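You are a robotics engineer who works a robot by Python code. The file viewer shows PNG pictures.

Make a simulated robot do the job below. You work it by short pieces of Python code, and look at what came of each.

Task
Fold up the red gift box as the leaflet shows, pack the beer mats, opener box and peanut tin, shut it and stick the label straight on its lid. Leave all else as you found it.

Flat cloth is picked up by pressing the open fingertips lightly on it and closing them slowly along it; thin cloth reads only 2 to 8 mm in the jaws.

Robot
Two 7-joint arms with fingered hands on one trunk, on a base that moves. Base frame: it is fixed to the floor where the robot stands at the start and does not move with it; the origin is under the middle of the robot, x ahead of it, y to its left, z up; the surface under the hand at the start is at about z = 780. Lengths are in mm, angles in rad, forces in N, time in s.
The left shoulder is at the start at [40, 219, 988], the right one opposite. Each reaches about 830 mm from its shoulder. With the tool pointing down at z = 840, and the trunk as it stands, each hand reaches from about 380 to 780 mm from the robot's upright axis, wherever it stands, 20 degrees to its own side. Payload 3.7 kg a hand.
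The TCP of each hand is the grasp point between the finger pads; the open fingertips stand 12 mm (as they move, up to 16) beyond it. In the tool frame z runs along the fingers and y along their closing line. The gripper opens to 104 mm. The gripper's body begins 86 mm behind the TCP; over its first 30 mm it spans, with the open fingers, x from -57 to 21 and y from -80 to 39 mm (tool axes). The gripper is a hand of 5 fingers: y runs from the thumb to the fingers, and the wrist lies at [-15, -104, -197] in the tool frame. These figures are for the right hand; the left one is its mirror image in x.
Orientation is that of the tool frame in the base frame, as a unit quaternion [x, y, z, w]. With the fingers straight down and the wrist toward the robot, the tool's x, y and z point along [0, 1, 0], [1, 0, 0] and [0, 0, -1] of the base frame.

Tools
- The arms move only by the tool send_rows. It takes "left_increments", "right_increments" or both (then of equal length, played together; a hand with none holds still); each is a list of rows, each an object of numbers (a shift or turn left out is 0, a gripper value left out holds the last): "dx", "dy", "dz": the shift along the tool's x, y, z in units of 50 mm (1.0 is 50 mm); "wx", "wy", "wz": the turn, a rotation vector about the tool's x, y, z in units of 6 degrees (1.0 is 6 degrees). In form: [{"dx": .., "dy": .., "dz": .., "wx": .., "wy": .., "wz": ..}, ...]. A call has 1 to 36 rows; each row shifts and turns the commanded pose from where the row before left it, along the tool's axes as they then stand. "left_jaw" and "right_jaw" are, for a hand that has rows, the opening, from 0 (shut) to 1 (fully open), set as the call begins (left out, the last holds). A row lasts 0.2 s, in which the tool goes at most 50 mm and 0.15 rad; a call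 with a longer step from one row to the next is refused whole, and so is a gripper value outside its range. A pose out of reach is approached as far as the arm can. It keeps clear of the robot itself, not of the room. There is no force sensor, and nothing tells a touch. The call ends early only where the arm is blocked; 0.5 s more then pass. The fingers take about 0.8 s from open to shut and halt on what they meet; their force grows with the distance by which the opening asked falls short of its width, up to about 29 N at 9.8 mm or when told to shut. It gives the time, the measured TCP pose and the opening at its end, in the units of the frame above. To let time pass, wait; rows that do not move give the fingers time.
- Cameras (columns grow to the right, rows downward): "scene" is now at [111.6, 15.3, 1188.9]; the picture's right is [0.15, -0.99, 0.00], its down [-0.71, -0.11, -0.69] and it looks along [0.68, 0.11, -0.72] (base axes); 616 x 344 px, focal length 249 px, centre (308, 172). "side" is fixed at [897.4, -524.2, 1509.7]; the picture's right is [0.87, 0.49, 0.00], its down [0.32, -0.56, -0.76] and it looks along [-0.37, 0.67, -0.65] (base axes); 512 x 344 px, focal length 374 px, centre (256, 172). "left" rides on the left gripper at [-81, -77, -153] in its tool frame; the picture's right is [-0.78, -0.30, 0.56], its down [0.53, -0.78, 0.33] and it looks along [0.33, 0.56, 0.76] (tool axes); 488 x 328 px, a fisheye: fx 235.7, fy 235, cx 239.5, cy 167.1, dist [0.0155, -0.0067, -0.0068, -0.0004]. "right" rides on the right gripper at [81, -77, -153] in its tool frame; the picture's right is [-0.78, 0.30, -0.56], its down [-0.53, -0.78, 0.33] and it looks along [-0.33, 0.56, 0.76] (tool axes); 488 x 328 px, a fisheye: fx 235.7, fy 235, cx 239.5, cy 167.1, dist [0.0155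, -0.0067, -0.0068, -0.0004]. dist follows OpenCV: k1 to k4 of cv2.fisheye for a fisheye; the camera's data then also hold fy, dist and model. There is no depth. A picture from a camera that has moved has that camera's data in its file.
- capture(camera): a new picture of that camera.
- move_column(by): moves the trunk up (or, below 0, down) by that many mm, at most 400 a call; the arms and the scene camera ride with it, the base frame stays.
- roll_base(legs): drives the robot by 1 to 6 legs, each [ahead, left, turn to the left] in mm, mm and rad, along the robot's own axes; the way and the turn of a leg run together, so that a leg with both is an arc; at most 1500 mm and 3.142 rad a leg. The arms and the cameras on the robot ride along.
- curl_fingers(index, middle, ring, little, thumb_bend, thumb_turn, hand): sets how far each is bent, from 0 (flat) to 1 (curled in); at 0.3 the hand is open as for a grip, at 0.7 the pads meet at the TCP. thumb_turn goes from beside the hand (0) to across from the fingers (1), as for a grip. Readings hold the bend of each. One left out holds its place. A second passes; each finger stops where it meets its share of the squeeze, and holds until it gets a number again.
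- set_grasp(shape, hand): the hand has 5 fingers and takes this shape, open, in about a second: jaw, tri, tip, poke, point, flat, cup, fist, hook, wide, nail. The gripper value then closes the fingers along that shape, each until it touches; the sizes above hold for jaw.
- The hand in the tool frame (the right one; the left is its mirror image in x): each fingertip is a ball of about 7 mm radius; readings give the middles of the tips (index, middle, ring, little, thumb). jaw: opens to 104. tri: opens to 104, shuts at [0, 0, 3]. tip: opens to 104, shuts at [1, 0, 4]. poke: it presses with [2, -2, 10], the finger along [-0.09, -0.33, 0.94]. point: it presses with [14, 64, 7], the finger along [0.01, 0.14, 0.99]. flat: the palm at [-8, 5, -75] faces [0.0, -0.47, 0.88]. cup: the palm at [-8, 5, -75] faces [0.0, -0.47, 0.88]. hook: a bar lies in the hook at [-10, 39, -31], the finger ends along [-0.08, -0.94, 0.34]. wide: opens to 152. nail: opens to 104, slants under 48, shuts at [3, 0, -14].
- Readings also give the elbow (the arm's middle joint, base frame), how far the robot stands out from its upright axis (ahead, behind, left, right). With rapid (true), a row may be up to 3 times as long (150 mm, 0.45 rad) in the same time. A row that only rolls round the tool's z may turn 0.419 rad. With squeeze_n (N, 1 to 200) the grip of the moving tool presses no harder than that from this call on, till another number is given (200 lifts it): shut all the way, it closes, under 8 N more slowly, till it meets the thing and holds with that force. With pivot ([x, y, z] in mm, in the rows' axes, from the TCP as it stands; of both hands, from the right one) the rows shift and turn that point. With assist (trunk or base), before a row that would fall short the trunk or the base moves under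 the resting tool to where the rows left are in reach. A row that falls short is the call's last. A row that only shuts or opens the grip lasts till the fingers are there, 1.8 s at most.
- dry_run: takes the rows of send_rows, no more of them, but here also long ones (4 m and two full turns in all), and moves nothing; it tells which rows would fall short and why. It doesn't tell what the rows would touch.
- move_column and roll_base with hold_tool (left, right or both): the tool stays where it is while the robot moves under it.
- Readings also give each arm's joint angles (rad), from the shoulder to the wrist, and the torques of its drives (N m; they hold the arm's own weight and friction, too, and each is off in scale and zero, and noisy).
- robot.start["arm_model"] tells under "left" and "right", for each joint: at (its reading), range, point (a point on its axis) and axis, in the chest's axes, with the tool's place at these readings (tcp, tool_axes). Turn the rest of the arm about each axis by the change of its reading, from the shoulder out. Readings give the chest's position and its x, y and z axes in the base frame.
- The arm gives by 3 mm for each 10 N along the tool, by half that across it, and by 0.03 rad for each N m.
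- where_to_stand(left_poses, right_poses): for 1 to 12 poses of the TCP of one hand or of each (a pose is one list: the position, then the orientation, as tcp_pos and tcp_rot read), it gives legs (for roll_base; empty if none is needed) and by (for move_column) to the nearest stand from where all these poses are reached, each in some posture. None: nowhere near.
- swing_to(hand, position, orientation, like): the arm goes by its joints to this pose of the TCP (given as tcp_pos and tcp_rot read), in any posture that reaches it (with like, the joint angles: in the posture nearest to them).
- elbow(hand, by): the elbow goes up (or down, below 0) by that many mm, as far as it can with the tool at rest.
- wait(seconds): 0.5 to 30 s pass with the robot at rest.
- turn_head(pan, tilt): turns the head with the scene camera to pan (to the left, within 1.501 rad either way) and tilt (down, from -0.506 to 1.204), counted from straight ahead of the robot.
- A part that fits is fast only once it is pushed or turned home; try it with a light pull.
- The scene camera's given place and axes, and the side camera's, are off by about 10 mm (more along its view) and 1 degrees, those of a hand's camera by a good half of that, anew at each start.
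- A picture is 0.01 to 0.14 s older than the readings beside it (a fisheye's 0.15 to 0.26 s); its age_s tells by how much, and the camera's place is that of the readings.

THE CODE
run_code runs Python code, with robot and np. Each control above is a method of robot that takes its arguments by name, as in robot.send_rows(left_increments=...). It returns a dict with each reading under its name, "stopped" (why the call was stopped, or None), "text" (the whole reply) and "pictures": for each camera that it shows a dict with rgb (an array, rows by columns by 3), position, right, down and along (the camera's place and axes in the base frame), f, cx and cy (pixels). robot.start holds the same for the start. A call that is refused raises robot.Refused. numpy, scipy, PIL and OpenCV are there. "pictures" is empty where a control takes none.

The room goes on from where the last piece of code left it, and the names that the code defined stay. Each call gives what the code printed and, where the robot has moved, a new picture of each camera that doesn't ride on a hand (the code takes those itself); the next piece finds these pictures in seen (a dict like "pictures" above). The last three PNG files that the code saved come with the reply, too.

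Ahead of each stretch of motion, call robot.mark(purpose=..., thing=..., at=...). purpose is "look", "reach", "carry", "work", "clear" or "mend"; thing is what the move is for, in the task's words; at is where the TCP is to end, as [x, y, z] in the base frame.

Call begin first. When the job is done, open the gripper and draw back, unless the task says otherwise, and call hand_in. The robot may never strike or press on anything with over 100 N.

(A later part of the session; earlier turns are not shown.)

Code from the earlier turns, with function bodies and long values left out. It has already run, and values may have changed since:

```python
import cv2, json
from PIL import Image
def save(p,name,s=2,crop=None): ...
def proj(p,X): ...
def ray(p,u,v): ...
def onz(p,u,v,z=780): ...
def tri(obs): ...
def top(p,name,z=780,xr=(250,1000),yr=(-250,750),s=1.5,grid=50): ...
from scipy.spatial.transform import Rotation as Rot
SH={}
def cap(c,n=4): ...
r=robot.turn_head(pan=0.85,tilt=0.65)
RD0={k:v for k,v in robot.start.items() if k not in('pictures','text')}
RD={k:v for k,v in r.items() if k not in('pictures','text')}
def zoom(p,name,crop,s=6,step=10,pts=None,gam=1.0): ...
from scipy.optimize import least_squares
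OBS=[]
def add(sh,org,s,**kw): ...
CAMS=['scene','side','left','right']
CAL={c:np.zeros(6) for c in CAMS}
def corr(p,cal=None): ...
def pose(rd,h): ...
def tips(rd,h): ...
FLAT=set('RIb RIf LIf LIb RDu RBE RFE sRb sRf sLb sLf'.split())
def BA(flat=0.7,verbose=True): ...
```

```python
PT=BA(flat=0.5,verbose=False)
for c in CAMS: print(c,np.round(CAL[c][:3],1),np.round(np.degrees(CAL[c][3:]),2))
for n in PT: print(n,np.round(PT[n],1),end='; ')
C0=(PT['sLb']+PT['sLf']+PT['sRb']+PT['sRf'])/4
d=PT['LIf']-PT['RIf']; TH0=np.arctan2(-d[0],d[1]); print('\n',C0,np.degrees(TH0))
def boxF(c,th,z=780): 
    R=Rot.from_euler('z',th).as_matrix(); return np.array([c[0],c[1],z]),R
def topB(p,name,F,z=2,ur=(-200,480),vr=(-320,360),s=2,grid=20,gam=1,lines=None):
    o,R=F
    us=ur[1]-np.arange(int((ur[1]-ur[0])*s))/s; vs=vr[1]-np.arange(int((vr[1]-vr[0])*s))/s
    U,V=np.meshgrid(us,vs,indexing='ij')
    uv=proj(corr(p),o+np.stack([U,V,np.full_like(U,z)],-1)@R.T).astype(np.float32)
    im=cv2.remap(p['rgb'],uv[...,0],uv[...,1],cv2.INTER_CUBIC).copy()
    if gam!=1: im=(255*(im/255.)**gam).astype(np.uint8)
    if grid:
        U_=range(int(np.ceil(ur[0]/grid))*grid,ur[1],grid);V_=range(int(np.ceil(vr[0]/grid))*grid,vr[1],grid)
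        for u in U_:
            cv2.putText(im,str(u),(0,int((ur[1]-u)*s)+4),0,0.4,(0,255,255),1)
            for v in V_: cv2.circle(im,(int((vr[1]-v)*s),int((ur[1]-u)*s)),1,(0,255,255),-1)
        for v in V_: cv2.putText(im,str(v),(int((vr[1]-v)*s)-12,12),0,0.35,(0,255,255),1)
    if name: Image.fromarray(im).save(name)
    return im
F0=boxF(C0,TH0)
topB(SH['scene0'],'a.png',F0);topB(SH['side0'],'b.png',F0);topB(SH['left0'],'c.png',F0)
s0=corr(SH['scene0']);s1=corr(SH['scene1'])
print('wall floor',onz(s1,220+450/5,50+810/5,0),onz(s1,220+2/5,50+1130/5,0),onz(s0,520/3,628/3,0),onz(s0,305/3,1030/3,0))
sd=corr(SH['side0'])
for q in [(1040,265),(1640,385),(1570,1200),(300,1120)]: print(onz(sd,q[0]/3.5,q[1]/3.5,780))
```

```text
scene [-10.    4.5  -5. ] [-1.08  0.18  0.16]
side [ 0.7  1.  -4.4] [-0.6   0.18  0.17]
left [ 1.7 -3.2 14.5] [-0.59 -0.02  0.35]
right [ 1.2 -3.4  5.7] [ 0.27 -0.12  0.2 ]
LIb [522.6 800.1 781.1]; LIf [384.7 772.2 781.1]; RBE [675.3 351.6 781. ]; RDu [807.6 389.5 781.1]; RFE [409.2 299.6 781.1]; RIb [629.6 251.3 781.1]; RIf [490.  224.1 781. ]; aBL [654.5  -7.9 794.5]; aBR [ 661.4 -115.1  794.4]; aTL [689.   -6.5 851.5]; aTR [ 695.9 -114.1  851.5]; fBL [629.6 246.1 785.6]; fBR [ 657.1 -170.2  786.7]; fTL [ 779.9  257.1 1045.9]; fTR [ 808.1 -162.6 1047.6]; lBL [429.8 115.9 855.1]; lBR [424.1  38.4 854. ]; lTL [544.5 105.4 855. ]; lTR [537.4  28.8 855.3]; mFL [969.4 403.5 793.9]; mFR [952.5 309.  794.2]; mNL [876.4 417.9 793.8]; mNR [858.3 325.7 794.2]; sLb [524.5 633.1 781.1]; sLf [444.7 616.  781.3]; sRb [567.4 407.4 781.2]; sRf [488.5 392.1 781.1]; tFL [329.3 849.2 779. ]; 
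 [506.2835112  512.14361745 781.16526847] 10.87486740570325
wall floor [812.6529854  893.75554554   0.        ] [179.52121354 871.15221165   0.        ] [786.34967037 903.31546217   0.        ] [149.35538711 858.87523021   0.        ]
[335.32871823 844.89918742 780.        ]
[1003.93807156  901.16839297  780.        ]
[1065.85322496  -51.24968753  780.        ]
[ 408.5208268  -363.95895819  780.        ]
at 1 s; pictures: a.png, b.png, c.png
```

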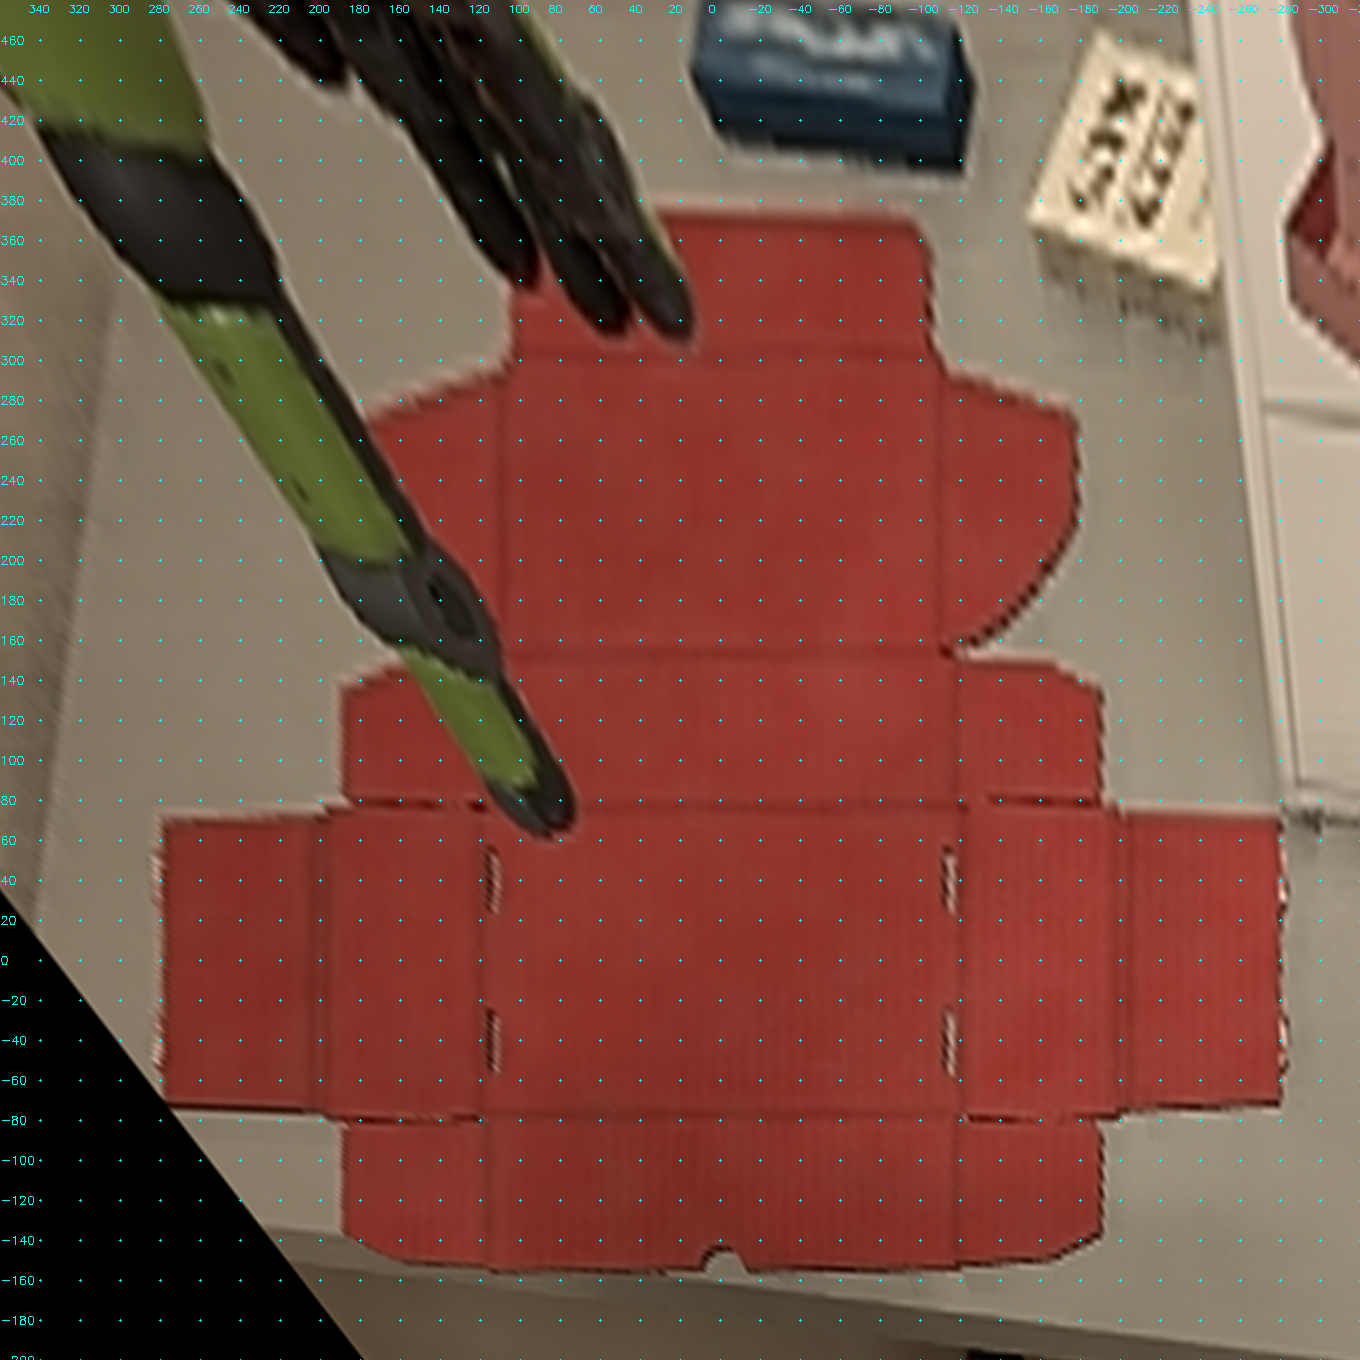

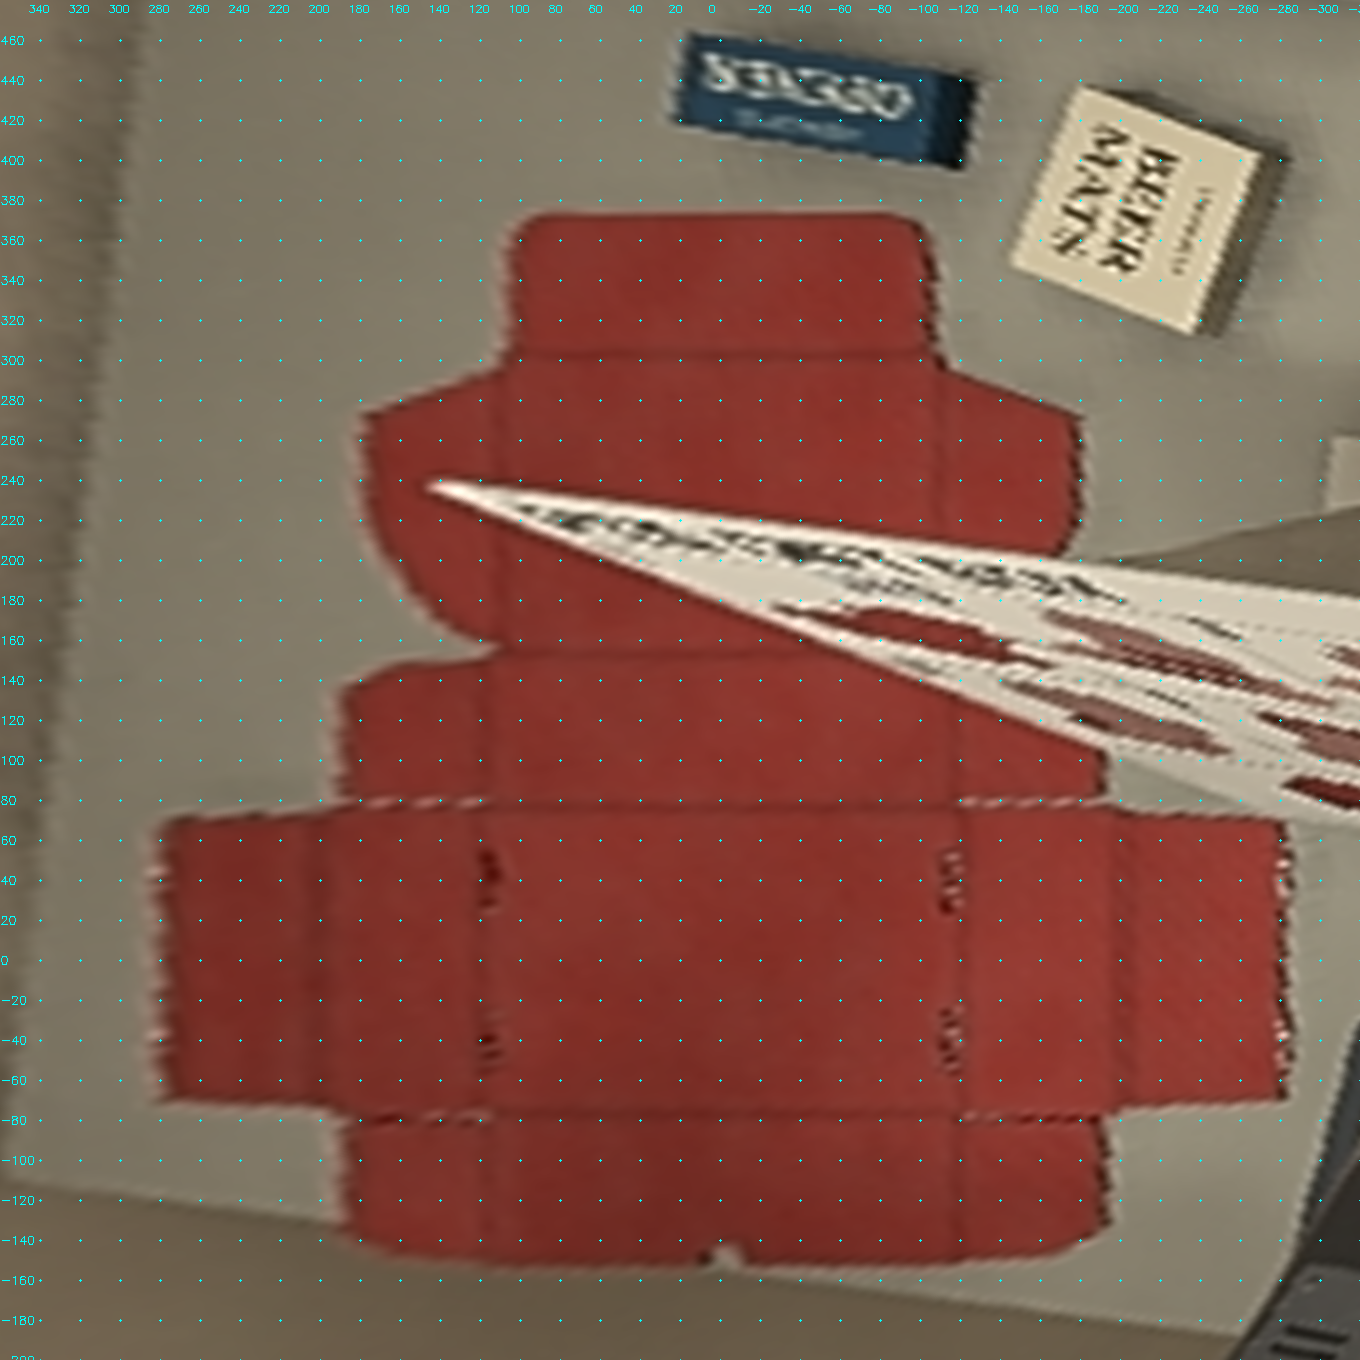

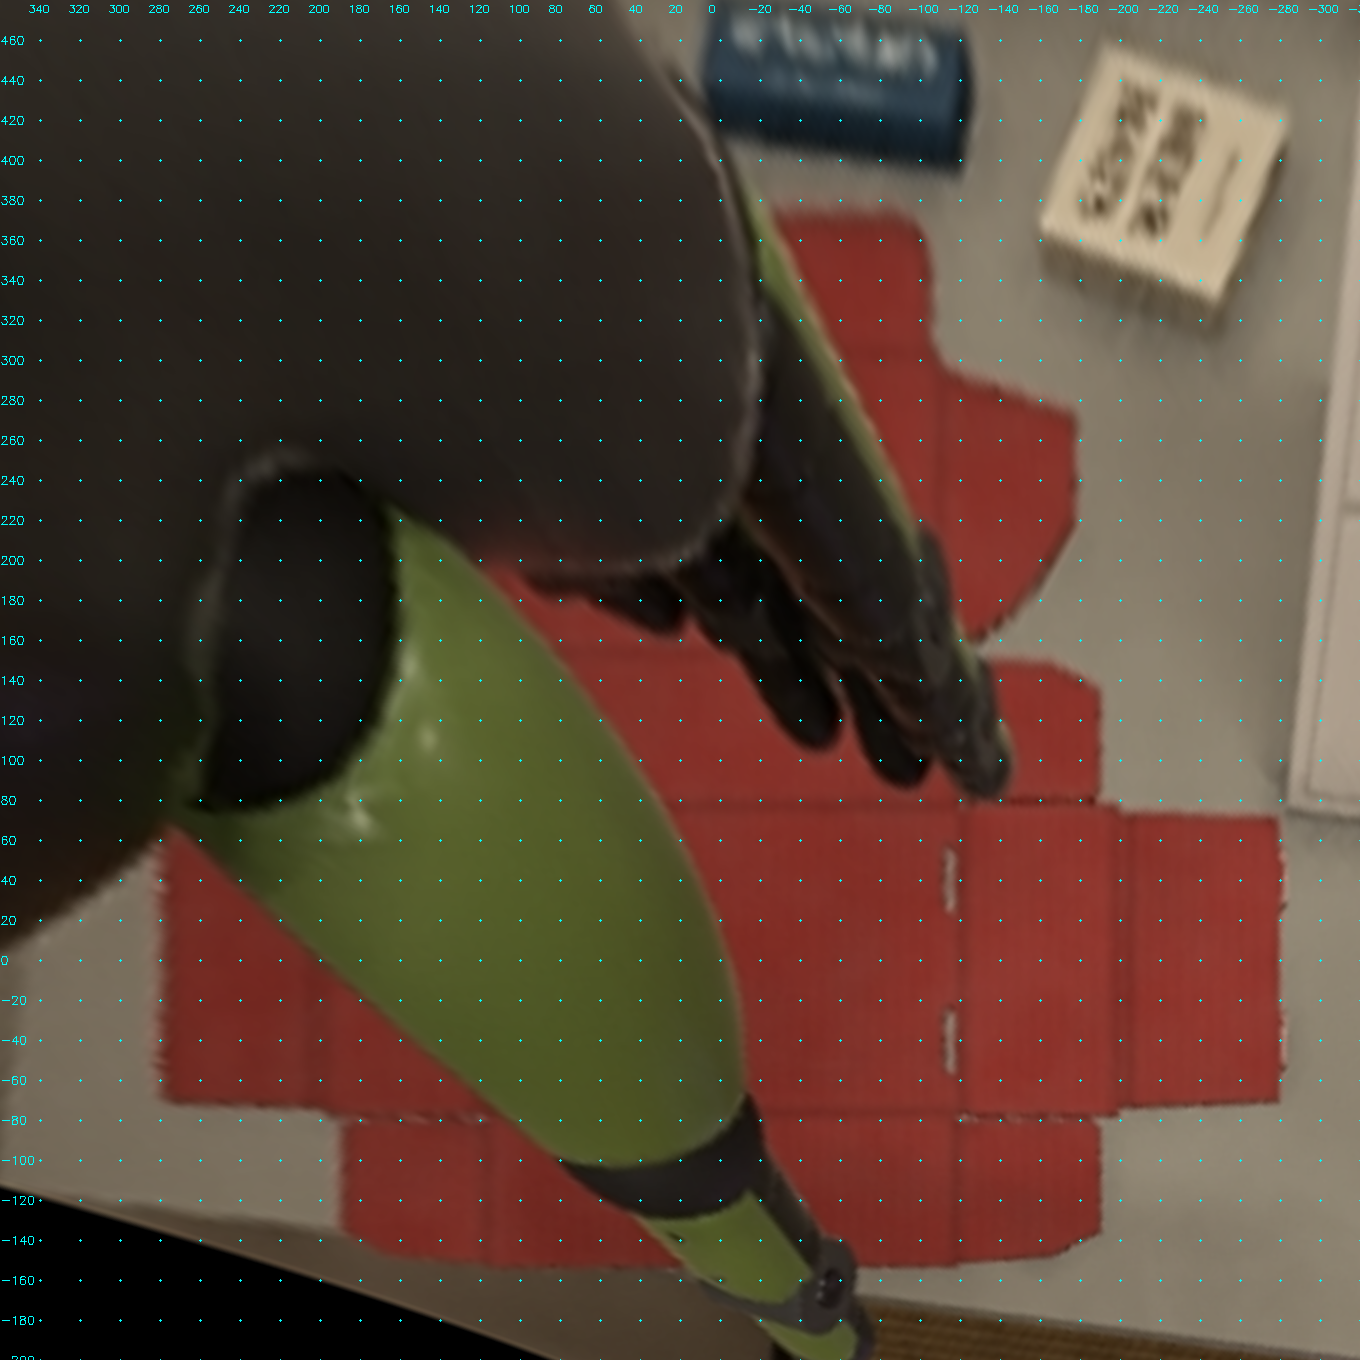

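```python
AM=robot.start['arm_model']
def fk(h,q):
    m=AM[h];R=np.eye(3);t=np.zeros(3);pts=[];axs=[]
    for i in range(7):
        a=np.array(m['axis'][i]);a=a/np.linalg.norm(a);p=np.array(m['point'][i])
        pw=R@p+t;aw=R@a;pts.append(pw);axs.append(aw)
        Ri=Rot.from_rotvec(aw*(q[i]-m['at'][i])).as_matrix()
        R=Ri@R;t=Ri@(t-pw)+pw
    T=np.array(m['tool_axes']).T;U,_,Vt=np.linalg.svd(T);T=U@Vt
    return R@np.array(m['tcp'])+t,R@T,np.array(pts),np.array(axs)
for h in('left','right'):
    t,R,pts,axs=fk(h,RD[h+'_joint angles']);print(h,t+RD['chest position'],RD[h+'_tcp_pos'],np.linalg.norm(pts[3]-pts[1]),np.linalg.norm(pts[5]-pts[3]),R.T@(pts[5]-t),R.T@axs[6])
    print(np.round(fk(h,np.zeros(7))[2]))
def plane(p,o,a,b,ar,br,s=5,grid=20,gam=0.6):
    As=ar[0]+np.arange(int((ar[1]-ar[0])*s))/s;Bs=br[0]+np.arange(int((br[1]-br[0])*s))/s
    A,B=np.meshgrid(As,Bs)
    uv=proj(corr(p),o+A[...,None]*a+B[...,None]*b).astype(np.float32)
    im=cv2.remap(p['rgb'],uv[...,0],uv[...,1],cv2.INTER_CUBIC);im=(255*(im/255.)**gam).astype(np.uint8).copy()
    if grid:
      for x in range(int(np.ceil(ar[0]/grid))*grid,ar[1],grid):
        cv2.putText(im,str(x),(int((x-ar[0])*s)-10,12),0,0.4,(0,255,255),1)
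        for y in range(int(np.ceil(br[0]/grid))*grid,br[1],grid):
            cv2.circle(im,(int((x-ar[0])*s),int((y-br[0])*s)),1,(0,255,255),-1)
            if x==int(np.ceil(ar[0]/grid))*grid: cv2.putText(im,str(y),(0,int((y-br[0])*s)+4),0,0.4,(0,255,255),1)
    return im
t,R=pose(RD0,'left')
im1=plane(SH['scene1'],t+R[:,0]*-6,R[:,1],R[:,2],(-180,100),(-260,30),3)
im2=plane(SH['left0'],t+R[:,0]*-6,R[:,1],R[:,2],(-180,100),(-260,30),3)
t,R=pose(RD0,'right')
im3=plane(SH['side0'],t+R[:,0]*-20,R[:,1],R[:,2],(-180,100),(-260,30),3)
Image.fromarray(np.hstack([im1,im2])).save('a.png');Image.fromarray(im3).save('b.png')
```

```text
left [ 376.97154959  295.52592185 1008.6879778 ] [378.6, 297.5, 1005.9] 317.8443013806552 293.46635397021436 [  15.04833354 -104.48139113 -197.30344009] [ 5.86317292e-05 -6.01806217e-01 -7.98642144e-01]
[[  38.  150.    1.]
 [  39.  218.    1.]
 [  39.  218.  -94.]
 [  59.  218. -316.]
 [  39.  218. -410.]
 [  40.  219. -609.]
 [  40.  219. -664.]]
right [594.2516531  -86.64594369 952.64699731] [595.2, -85.5, 949.1] 317.8722234076662 293.4337582875729 [ -15.03334543 -104.40733733 -197.22888665] [2.33758502e-06 6.01822248e-01 7.98630066e-01]
[[  38. -152.    0.]
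 [  38. -220.    0.]
 [  39. -220.  -95.]
 [  59. -220. -317.]
 [  39. -220. -410.]
 [  39. -220. -610.]
 [  40. -220. -664.]]
at 1 s; pictures: a.png, b.png
```

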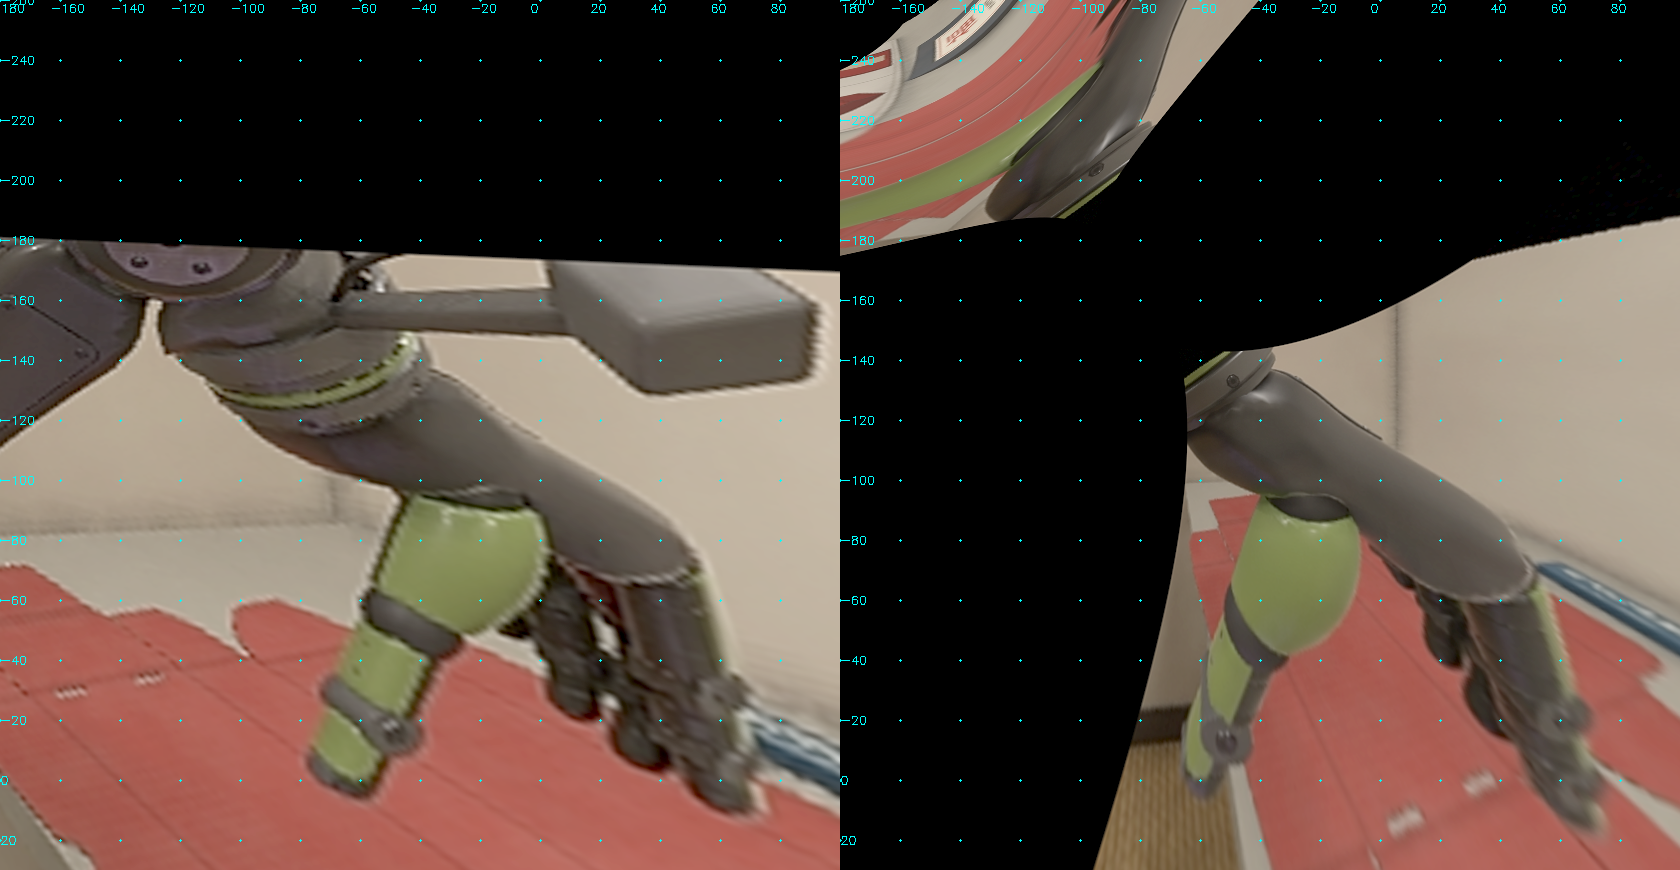

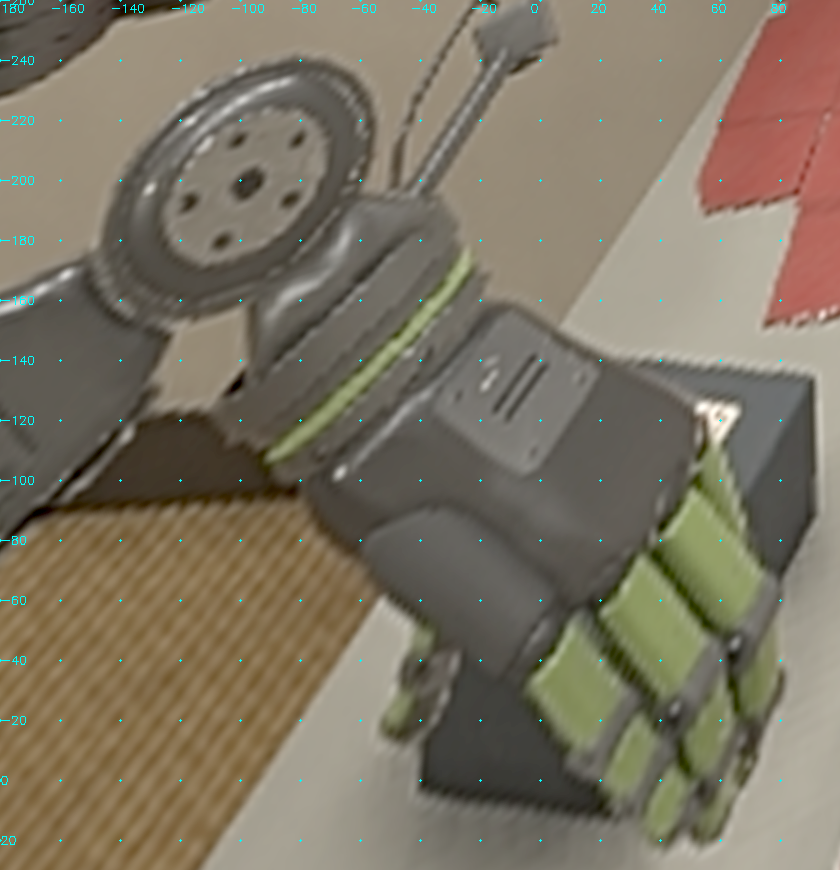

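```python
import scipy;print(scipy.__version__)
def nrm(v): v=np.asarray(v,float);return v/np.linalg.norm(v)
def rv(a,ang): return Rot.from_rotvec(nrm(a)*ang).as_matrix()
Z0={}
for h in('left','right'):
    t,R,pts,axs=fk(h,np.zeros(7));Z0[h]=dict(t=t,R=R,S=pts[1],E=pts[3],W=pts[5],ax=axs,wt=R.T@(pts[5]-t),rng=np.array(AM[h]['range']))
    print(np.round(axs,2))
def ang_about(a,p,q):
    p=p-a*(a@p);q=q-a*(a@q);return np.arctan2(a@np.cross(p,q),p@q)
def dav(R,a1,a2,a3):
    d=R@a3;c0=a1@a3;s0=a1@np.cross(a2,a3);ph=np.arctan2(s0,c0);k=np.clip((a1@d)/np.hypot(c0,s0),-1,1);out=[]
    for sg in(1,-1):
        b=ph+sg*np.arccos(k);b=(b+np.pi)%(2*np.pi)-np.pi;R2=rv(a2,b);a=ang_about(a1,R2@a3,d)
        R3=(rv(a1,a)@R2).T@R;c=ang_about(a3,a2,R3@a2);out.append((a,b,c))
    return out
def ik_all(h,t,R,stand,sws=np.radians(np.arange(-30,151,7.5))):
    """stand=(x,y,heading,chest z). swivel 0 = elbow down, + = outward. returns list of (swivel,q,elbow,margin)"""
    z=Z0[h];Rb=Rot.from_euler('z',stand[2]).as_matrix();o=np.array([stand[0],stand[1],stand[3]])
    tl=Rb.T@(t-o);Rl=Rb.T@R;W=tl+Rl@z['wt'];d=np.linalg.norm(W-z['S']);ax=z['ax']
    u=z['E']-z['S'];f=z['W']-z['E'];L1,L2=np.linalg.norm(u),np.linalg.norm(f)
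    c=(d*d-L1*L1-L2*L2)/(2*L1*L2)
    if abs(c)>1: return []
    q4=np.arccos(c)-ang_about(ax[3],u,f);w0=u+rv(ax[3],q4)@f;n=nrm(W-z['S'])
    dn=nrm(np.array([-0.05,0,-1.])-n*(n@[-0.05,0,-1.]));sd=np.cross(n,dn)*(1 if h=='left' else -1)
    e0=nrm(u-nrm(w0)*(nrm(w0)@u));B0=np.stack([nrm(w0),e0,np.cross(nrm(w0),e0)],1);out=[]
    for sw in sws:
        e=dn*np.cos(sw)+sd*np.sin(sw);Ru=np.stack([n,e,np.cross(n,e)],1)@B0.T
        Rw=(Ru@rv(ax[3],q4)).T@Rl@z['R'].T;best=None
        for s1 in dav(Ru,*ax[:3]):
            for s2 in dav(Rw,*ax[4:]):
                q=np.array([*s1,q4,*s2]);m=np.minimum(q-z['rng'][:,0],z['rng'][:,1]-q).min()
                if m>0 and np.sign(q[5])==BR[h]: out.append((sw,q,o+Rb@(z['S']+Ru@u),m))
    return out
BR={'left':-1,'right':1}
def TR(yaw=0,pitch=0,roll=0,base=0.):
    """tool rotation: start fingers down, thumb toward -x; pitch>0 tips the fingers forward (wrist lower); roll>0 tips the fingers to the left; yaw about z (deg)"""
    R0=np.array([[0,1,0],[1,0,0],[0,0,-1.]]).T
    return Rot.from_euler('z',base+np.radians(yaw)).as_matrix()@Rot.from_euler('x',np.radians(roll)).as_matrix()@Rot.from_euler('y',-np.radians(pitch)).as_matrix()@R0
def wall_y(x): return 851+0.0605*x
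def rep(h,t,R,stand,lab=''):
    s=ik_all(h,np.array(t,float),R,stand)
    Rb=Rot.from_euler('z',stand[2]).as_matrix();W=np.array(t)+R@Z0[h]['wt'];Wl=Rb.T@(W-[stand[0],stand[1],stand[3]])
    txt=f"{lab:10s} {h[0]} wristloc {np.round(Wl)} d={np.linalg.norm(Wl-Z0[h]['S']):.0f} "
    if not s: print(txt,'NONE');return
    b=max(s,key=lambda a:a[3]);print(txt,f"sw {np.degrees(s[0][0]):.0f}..{np.degrees(s[-1][0]):.0f} best {np.degrees(b[0]):.0f} m={b[3]:.2f} q={np.round(b[1],1)}",(f"wallgap {min(wall_y(a[2][0])-a[2][1] for a in s):.0f}..{max(wall_y(a[2][0])-a[2][1] for a in s):.0f}" if h=='left' else ''))
for h in('left','right'): rep(h,*pose(RD,h),(2.3,1.4,0.0,987.7))
THB=np.radians(3.46);FB=boxF((395,462),THB)
def BW(p,F=None): F=F or FB;return F[0]+F[1]@np.array(p,float)
for st in [(30,242,np.radians(25),1090),(30,280,np.radians(15),1090),(0,260,np.radians(20),1040)]:
    print(st)
    rep('left',BW([-10,0,12],F0),TR(0,0,0,TH0),st,'drag0')
    rep('left',BW([-10,0,12]),TR(0,0,0,THB),st,'drag1')
    rep('left',BW([-10,0,12]),TR(0,15,0,THB),st,'rock')
    rep('left',BW([0,0,12]),TR(0,35,0,THB),st,'holdlow')
    rep('right',BW([334,-50,0]),TR(20,0,0,THB),st,'hook0')
    rep('right',BW([220,-50,220]),TR(25,10,0,THB),st,'hook50')
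    rep('right',BW([50,-70,270]),TR(45,10,30,THB),st,'hook90')
    rep('right',BW([-100,-90,200]),TR(80,30,0,THB),st,'hook130')
    rep('right',BW([-170,-110,0]),TR(60,20,0,THB),st,'front0')
```

```text
1.16.1
[[ 0. -1. -0.]
 [ 1. -0.  0.]
 [-0. -0.  1.]
 [ 0. -1. -0.]
 [-0. -0.  1.]
 [ 0. -1. -0.]
 [-0. -0.  1.]]
[[ 0. -1. -0.]
 [-1.  0. -0.]
 [ 0.  0. -1.]
 [ 0. -1. -0.]
 [ 0.  0. -1.]
 [-0. -1. -0.]
 [ 0.  0. -1.]]
           l wristloc [272. 311. 216.] d=331  sw 53..128 best 75 m=0.38 q=[ 2.4  1.3 -1.6  2.1  1.7 -1.6  0.8] wallgap 340..432
           r wristloc [ 489. -102.  159.] d=492  sw 30..150 best 105 m=0.71 q=[ 2.   0.4 -1.7  1.4 -1.7  1.3 -2.1] 
(30, 242, np.float64(0.4363323129985824), 1090)
drag0      l wristloc [ 439.   86. -101.] d=433  sw -15..142 best 82 m=0.81 q=[ 1.3  0.5 -1.5  1.7  0.7 -1.2  1.1] wallgap 165..442
drag1      l wristloc [ 323.  101. -101.] d=324  sw -15..142 best 45 m=0.35 q=[ 0.6  0.4 -0.9  2.2  0.4 -1.6  0.7] wallgap 137..467
rock       l wristloc [ 279.  119. -134.] d=293  sw -22..135 best -7 m=0.24 q=[-0.  -0.1 -0.3  2.3 -0.  -1.4 -0.1] wallgap 128..502
holdlow    l wristloc [ 244.  132. -196.] d=298  sw -30..128 best -7 m=0.26 q=[-0.2 -0.  -0.3  2.3  0.1 -0.8 -0.2] wallgap 130..532
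hook0      r wristloc [ 611. -136. -113.] d=590  sw 38..142 best 98 m=0.57 q=[ 1.4  0.2 -1.7  0.7 -1.9  0.8 -2.4] 
hook50     r wristloc [ 474. -105.   86.] d=459  sw 38..150 best 98 m=0.78 q=[ 1.8  0.5 -1.6  1.6 -2.1  1.2 -2. ] 
hook90     r wristloc [ 359. -186.  105.] d=339  sw 15..135 best 45 m=0.41 q=[ 1.1  0.5 -0.6  2.1 -2.   1.5 -2.2] 
hook130    r wristloc [ 212. -171.    9.] d=180  NONE
front0     r wristloc [ 105. -109. -160.] d=206  NONE
(30, 280, np.float64(0.2617993877991494), 1090)
drag0      l wristloc [ 407.  124. -101.] d=394  sw -15..142 best 75 m=0.64 q=[ 1.1  0.6 -1.3  1.9  0.6 -1.4  1.2] wallgap 127..422
drag1      l wristloc [ 291.  119. -101.] d=289  sw -22..142 best -7 m=0.22 q=[ 0.1 -0.2 -0.3  2.3 -0.2 -1.8 -0. ] wallgap 114..470
rock       l wristloc [ 244.  129. -134.] d=262  sw -22..135 best -15 m=0.12 q=[-0.2 -0.2 -0.3  2.4 -0.2 -1.4 -0.1] wallgap 109..461
holdlow    l wristloc [ 208.  136. -196.] d=273  sw -30..128 best -22 m=0.16 q=[-0.4 -0.2 -0.2  2.4 -0.  -0.7 -0.3] wallgap 110..477
hook0      r wristloc [ 616.  -65. -113.] d=609  sw 30..142 best 105 m=0.28 q=[ 1.4 -0.1 -1.9  0.3 -1.6  0.7 -2.7] 
hook50     r wristloc [475. -58.  86.] d=474  sw 30..150 best 98 m=0.77 q=[ 1.8  0.4 -1.6  1.5 -2.   1.1 -2.1] 
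hook90     r wristloc [ 376. -157.  105.] d=359  sw 7..142 best 45 m=0.49 q=[ 1.1  0.4 -0.6  2.  -1.9  1.5 -2.3] 
hook130    r wristloc [ 228. -168.    9.] d=197  NONE
front0     r wristloc [ 112. -126. -160.] d=200  NONE
(0, 260, np.float64(0.3490658503988659), 1040)
drag0      l wristloc [451.  97. -51.] d=433  sw -15..142 best 98 m=0.81 q=[ 1.6  0.5 -1.7  1.7  0.9 -1.1  1.2] wallgap 154..429
drag1      l wristloc [335. 102. -51.] d=322  sw -15..142 best 60 m=0.35 q=[ 0.9  0.5 -1.   2.2  0.6 -1.6  1. ] wallgap 128..454
rock       l wristloc [289. 115. -84.] d=284  sw -15..142 best -7 m=0.20 q=[ 0.1 -0.2 -0.3  2.3 -0.1 -1.6 -0.1] wallgap 118..454
holdlow    l wristloc [ 254.  126. -146.] d=277  sw -22..135 best -15 m=0.18 q=[-0.2 -0.2 -0.3  2.3 -0.  -1.  -0.2] wallgap 116..481
hook0      r wristloc [ 643. -110.  -63.] d=618  NONE
hook50     r wristloc [504. -91. 136.] d=501  sw 30..150 best 98 m=0.78 q=[ 1.9  0.4 -1.6  1.3 -1.9  1.2 -2.2] 
hook90     r wristloc [ 396. -181.  155.] d=391  sw 7..135 best 60 m=0.63 q=[ 1.4  0.6 -0.8  1.9 -1.7  1.3 -2.2] 
hook130    r wristloc [ 248. -179.   59.] d=221  NONE
front0     r wristloc [ 136. -127. -110.] d=175  NONE
at 1 s; pictures: none, as the robot has not moved
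```

```python
for st in [(-20,250,np.radians(20),1060),(-40,270,np.radians(15),1090),(-40,270,np.radians(15),990)]:
    print(st)
    rep('left',BW([-10,0,12],F0),TR(0,0,0,TH0),st,'drag0')
    rep('left',BW([-10,0,12]),TR(0,0,0,THB),st,'drag1')
    rep('left',BW([-10,0,12]),TR(0,20,0,THB),st,'rock')
    rep('left',BW([0,0,12]),TR(0,35,0,THB),st,'holdlow')
    rep('right',BW([260,-140,0]),TR(25,0,0,THB),st,'hook0')
    rep('right',BW([180,-140,140]),TR(30,0,0,THB),st,'hook50')
    rep('right',BW([55,-150,180]),TR(45,0,0,THB),st,'hook90')
    rep('right',BW([-50,-160,150]),TR(60,0,0,THB),st,'hook130')
    rep('right',BW([-190,-140,-30]),TR(60,0,0,THB),st,'front0')
from scipy.spatial.transform import Slerp
from scipy.interpolate import CubicSpline,PchipInterpolator
CMD={h:pose(RD,h) for h in('left','right')}
for h in CMD: CMD[h]=(CMD[h][0],TR())
LOG=[]
def upd(r):
    global RD
    RD={k:v for k,v in r.items() if k not in('pictures','text')};LOG.append(RD)
    if r.get('stopped'): print('STOPPED:',r['stopped'])
    return r
def stand(): 
    c=RD['chest position'];a=RD['chest axes'][0];return (c[0],c[1],np.arctan2(a[1],a[0]),c[2])
def cap(c,n=3):
    ps=[robot.capture(camera=c) for i in range(n)]
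    p=dict(ps[-1]['pictures'][c]); p['rgb']=np.mean([q['pictures'][c]['rgb'].astype(float) for q in ps],0).round().astype(np.uint8)
    p['cam']=c; p['rd']=RD
    return p
def path(start,wps,v=40,w=0.12,smooth=True,n=None,ease=True):
    """poses for rows, through waypoints (pos,R)"""
    ks=[start]+[(np.array(a,float),b) for a,b in wps]
    cost=[max(np.linalg.norm(ks[i+1][0]-ks[i][0])/v,Rot.from_matrix(ks[i][1].T@ks[i+1][1]).magnitude()/w,1e-3) for i in range(len(ks)-1)]
    s=np.concatenate([[0],np.cumsum(cost)]);Ps=np.array([k[0] for k in ks]);sl=Slerp(s,Rot.from_matrix([k[1] for k in ks]))
    f=PchipInterpolator(s,Ps) if smooth and len(ks)>2 else (lambda x:np.stack([np.interp(x,s,Ps[:,j]) for j in range(3)],-1))
    ss=np.linspace(0,s[-1],400);Pd=f(ss);Rd=sl(ss)
    c=np.concatenate([[0],np.cumsum(np.maximum(np.linalg.norm(np.diff(Pd,axis=0),axis=1)/v,(Rd[:-1].inv()*Rd[1:]).magnitude()/w)+1e-9)])
    if n is None: n=max(1,int(np.ceil(c[-1]+(1 if ease and c[-1]>2 else 0)-1e-6)))
    wt=np.ones(n)
    if ease and n>2: wt[0]=wt[-1]=0.5
    x=np.clip(np.interp(np.cumsum(wt)/wt.sum()*c[-1],c,ss),0,s[-1])
    return [(p,R) for p,R in zip(f(x),sl(x).as_matrix())]
def torows(start,ps):
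    rows=[];t,R=start
    for p,Q in ps:
        d=R.T@(p-t)/50;w=Rot.from_matrix(R.T@Q).as_rotvec()/np.radians(6)
        rows.append(dict(dx=float(d[0]),dy=float(d[1]),dz=float(d[2]),wx=float(w[0]),wy=float(w[1]),wz=float(w[2])));t,R=p,Q
    return rows
def status(hs=('left','right')):
    for h in hs:
        t,R=pose(RD,h);e=t-CMD[h][0];er=np.degrees(Rot.from_matrix(R@CMD[h][1].T).as_rotvec())
        print(h,np.round(t,1),'err',np.round(e,1),np.round(er,1),'w',RD[h+'_width'],'elbow',RD[h+'_elbow'],'q',RD[h+'_joint angles'],'tau',RD[h+'_joint torques'])
    e=RD['left_elbow'];print('t',RD['time'],'wallgap',round(wall_y(e[0])-e[1]),'chest',RD['chest position'])
def play(left=None,right=None,dry=False,quiet=False,**kw):
    PS={h:list(p) for h,p in(('left',left),('right',right)) if p is not None}
    n=max(len(p) for p in PS.values())
    for h in PS: PS[h]+=[PS[h][-1]]*(n-len(PS[h]))
    for i in range(0,n,36):
        a={h+'_increments':torows(CMD[h],PS[h][i:i+36]) for h in PS}
        if dry:
            r=robot.dry_run(**a);print(r['text']);return r
        r=upd(robot.send_rows(**a,**(kw if i==0 else {k:v for k,v in kw.items() if k=='assist'})))
        for h in PS: CMD[h]=PS[h][i:i+36][-1]
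        if r.get('stopped'): print(r['text']);break
    if not quiet: status(PS.keys())
    return r
def go(h,wps,v=40,w=0.12,smooth=True,dry=False,quiet=False,jaw=None,ease=True,**kw):
    if jaw is not None: kw[h+'_jaw']=jaw
    return play(**{h:path(CMD[h],wps,v,w,smooth,ease=ease)},dry=dry,quiet=quiet,**kw)
def mark(purpose,thing,at): robot.mark(purpose=purpose,thing=thing,at=[round(float(x),1) for x in at])
go('left',[((470,130,930),TR(-5))],dry=True)
```

```text
(-20, 250, np.float64(0.3490658503988659), 1060)
drag0      l wristloc [474.  99. -71.] d=457  sw -15..142 best 90 m=0.88 q=[ 1.4  0.5 -1.6  1.6  0.9 -1.1  1.1] wallgap 171..430
drag1      l wristloc [357. 104. -71.] d=346  sw -15..142 best 60 m=0.44 q=[ 0.9  0.5 -1.1  2.1  0.6 -1.6  0.9] wallgap 138..456
rock       l wristloc [ 298.  122. -118.] d=302  sw -22..135 best 0 m=0.27 q=[ 0.1 -0.1 -0.3  2.2 -0.1 -1.4  0. ] wallgap 125..490
holdlow    l wristloc [ 276.  128. -166.] d=304  sw -22..135 best -7 m=0.28 q=[-0.1 -0.1 -0.3  2.2 -0.  -0.9 -0.1] wallgap 126..487
hook0      r wristloc [ 571. -181.  -83.] d=540  sw -30..142 best 105 m=0.60 q=[ 1.6  0.4 -1.9  1.1 -1.9  0.8 -2.4] 
hook50     r wristloc [ 497. -167.   57.] d=465  sw -22..142 best 105 m=0.68 q=[ 1.9  0.6 -1.9  1.5 -1.8  1.  -2.3] 
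hook90     r wristloc [ 388. -165.   97.] d=367  sw 38..142 best 75 m=0.53 q=[ 1.5  0.7 -1.2  2.  -1.9  1.4 -2.4] 
hook130    r wristloc [ 303. -165.   67.] d=279  sw 38..135 best 53 m=0.19 q=[ 1.   0.6 -0.7  2.3 -2.   1.8 -2.6] 
front0     r wristloc [ 175. -106. -113.] d=211  NONE
(-40, 270, np.float64(0.2617993877991494), 1090)
drag0      l wristloc [ 477.  116. -101.] d=462  sw -15..142 best 90 m=0.89 q=[ 1.4  0.5 -1.6  1.6  0.8 -1.1  1.2] wallgap 163..416
drag1      l wristloc [ 361.  111. -101.] d=355  sw -15..142 best 60 m=0.48 q=[ 0.8  0.6 -1.1  2.   0.5 -1.5  1. ] wallgap 133..439
rock       l wristloc [ 301.  123. -148.] d=316  sw -22..135 best 0 m=0.33 q=[ 0.  -0.  -0.3  2.2 -0.1 -1.3  0.1] wallgap 122..467
holdlow    l wristloc [ 278.  127. -196.] d=323  sw -22..128 best 0 m=0.35 q=[-0.1  0.  -0.3  2.2 -0.2 -0.8  0.2] wallgap 124..460
hook0      r wristloc [ 599. -155. -113.] d=575  sw -30..142 best 112 m=0.35 q=[ 1.5  0.2 -2.   0.8 -1.6  0.6 -2.6] 
hook50     r wristloc [ 524. -148.   27.] d=492  sw 30..142 best 112 m=0.57 q=[ 1.9  0.5 -2.   1.4 -1.7  0.8 -2.4] 
hook90     r wristloc [ 415. -155.   67.] d=388  sw 22..142 best 105 m=0.57 q=[ 2.   0.7 -1.9  1.9 -1.7  0.9 -2.4] 
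hook130    r wristloc [ 331. -162.   37.] d=300  sw 30..135 best 53 m=0.27 q=[ 1.   0.6 -0.7  2.2 -2.   1.7 -2.7] 
front0     r wristloc [ 198. -114. -143.] d=239  sw 38..98 best 53 m=0.04 q=[ 0.5  0.6 -1.2  2.5 -2.8  1.4 -2.5] 
(-40, 270, np.float64(0.2617993877991494), 990)
drag0      l wristloc [477. 116.  -1.] d=450  sw -15..142 best 98 m=0.84 q=[ 1.7  0.5 -1.7  1.6  1.1 -1.2  1.2] wallgap 157..419
drag1      l wristloc [361. 111.  -1.] d=340  sw 22..150 best 75 m=0.42 q=[ 1.3  0.6 -1.2  2.1  0.8 -1.6  1.1] wallgap 128..287
rock       l wristloc [301. 123. -48.] d=283  sw -15..142 best 0 m=0.20 q=[ 0.3 -0.1 -0.3  2.3 -0.1 -1.6  0.1] wallgap 114..448
holdlow    l wristloc [278. 127. -96.] d=274  sw -22..135 best -7 m=0.17 q=[ 0.1 -0.2 -0.3  2.3 -0.2 -1.2 -0. ] wallgap 112..475
hook0      r wristloc [ 599. -155.  -13.] d=564  sw -30..142 best 112 m=0.34 q=[ 1.7  0.3 -2.   0.9 -1.5  0.8 -2.7] 
hook50     r wristloc [ 524. -148.  127.] d=507  sw 30..142 best 105 m=0.43 q=[ 2.   0.5 -1.8  1.3 -1.5  1.  -2.6] 
hook90     r wristloc [ 415. -155.  167.] d=417  sw 38..142 best 90 m=0.43 q=[ 1.9  0.7 -1.5  1.8 -1.6  1.3 -2.6] 
hook130    r wristloc [ 331. -162.  137.] d=328  sw 45..135 best 68 m=0.37 q=[ 1.5  0.7 -0.9  2.1 -1.7  1.6 -2.6] 
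front0     r wristloc [ 198. -114.  -43.] d=196  NONE
every row is in reach
left fingertips at the last pose, as now bent (base frame): [[525.0, 117.0, 929.0], [528.0, 134.0, 928.0], [530.0, 151.0, 932.0], [528.0, 166.0, 951.0], [409.0, 133.0, 930.0]]
at 1 s; pictures: scene, side
```

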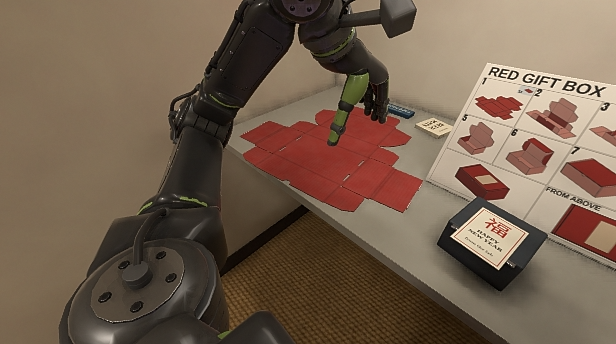

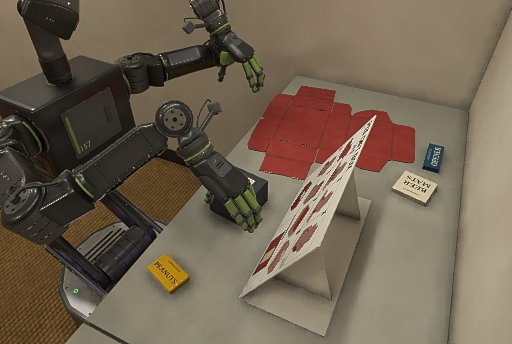

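```python
mark('reach','red gift box',[496,510,990])
pl=path(CMD['left'],[((560,100,945),TR(-4))],v=45)
pr=path(CMD['right'],[((560,-170,950),TR(10))],n=len(pl))
play(left=pl,right=pr)
print(RD['stands out'])
```

```text
left [556.  100.1 947.2] err [-4.   0.1  2.2] [0.  0.  0.2] w 103.5 elbow [326.1, 355.8, 1018.4] q [1.634, 0.499, -1.15, 1.62, 1.091, -1.662, 0.929] tau [15.24, 0.71, 5.51, 0.47, -0.63, 0.35, -0.03]
right [ 556.8 -171.   951.4] err [-3.2 -1.   1.4] [-0.   0.2 -0. ] w 103.5 elbow [294.6, -407.1, 1010.2] q [1.614, 0.691, -1.107, 1.648, -1.946, 1.578, -2.449] tau [15.76, -0.05, 7.44, 0.35, -0.43, -0.68, 0.19]
t 4.1 wallgap 515 chest [2.4, 0.0, 991.3]
[635.0, 426.0, 430.0, 485.0]
at 4 s; pictures: scene, side
```

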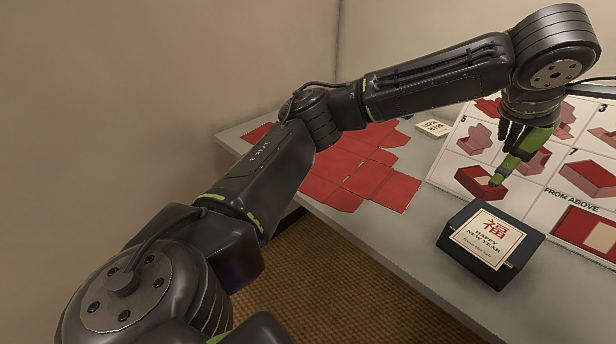

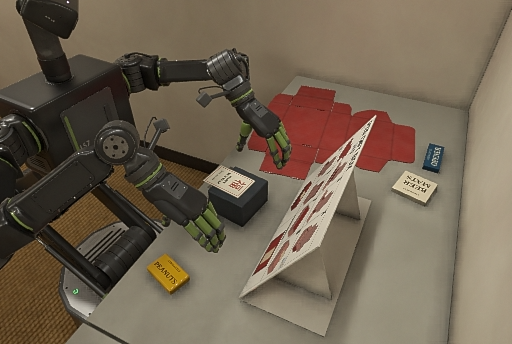

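```python
SH['left1']=cap('left');SH['right1']=cap('right');SH['side1']=cap('side');SH['scene2']=cap('scene')
def sync(hs=('left','right')):
    for h in hs: CMD[h]=pose(RD,h)
def drive(x,y,hd,hold=None):
    x0,y0,h0=RD['robot x, y, heading'];h0=stand()[2];x0,y0=stand()[:2];th=np.radians(hd)-h0
    d=Rot.from_euler('z',-h0).as_matrix()[:2,:2]@[x-x0,y-y0]
    V=np.eye(2) if abs(th)<1e-4 else np.array([[np.sin(th),-(1-np.cos(th))],[1-np.cos(th),np.sin(th)]])/th
    a=np.linalg.solve(V,d);kw={'hold_tool':hold} if hold else {}
    r=upd(robot.roll_base(legs=[[float(a[0]),float(a[1]),float(th)]],**kw))
    sync([h for h in('left','right') if hold not in(h,'both')]);status();print(RD['robot x, y, heading'],stand());return r
upd(robot.move_column(by=50));sync()
drive(-40,270,15)
upd(robot.turn_head(pan=0.15,tilt=0.8))
for c in CAMS: SH[c+'3']=cap(c)
save(SH['scene3'],'a.png',3);save(SH['left3'],'b.png',3);save(SH['right3'],'c.png',3)
```

```text
left [468.5 510.8 996.5] err [0. 0. 0.] [0. 0. 0.] w 103.5 elbow [178.8, 697.7, 1070.9] q [1.653, 0.499, -1.162, 1.613, 1.107, -1.658, 0.932] tau [14.52, 0.48, 5.58, 0.18, -0.69, 0.46, -0.02]
right [ 538.8  250.2 1001.2] err [0. 0. 0.] [0. 0. 0.] w 103.5 elbow [348.0, -45.8, 1060.9] q [1.62, 0.686, -1.1, 1.641, -1.943, 1.587, -2.452] tau [15.98, -0.75, 7.28, 0.34, -0.5, -0.71, 0.16]
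t 7.7 wallgap 164 chest [-42.1, 270.7, 1036.8]
[-46.2, 267.7, 0.259] (-42.1, 270.7, np.float64(0.2627087637988235), 1036.8)
at 9 s; pictures: scene, side, a.png, b.png, c.png
```

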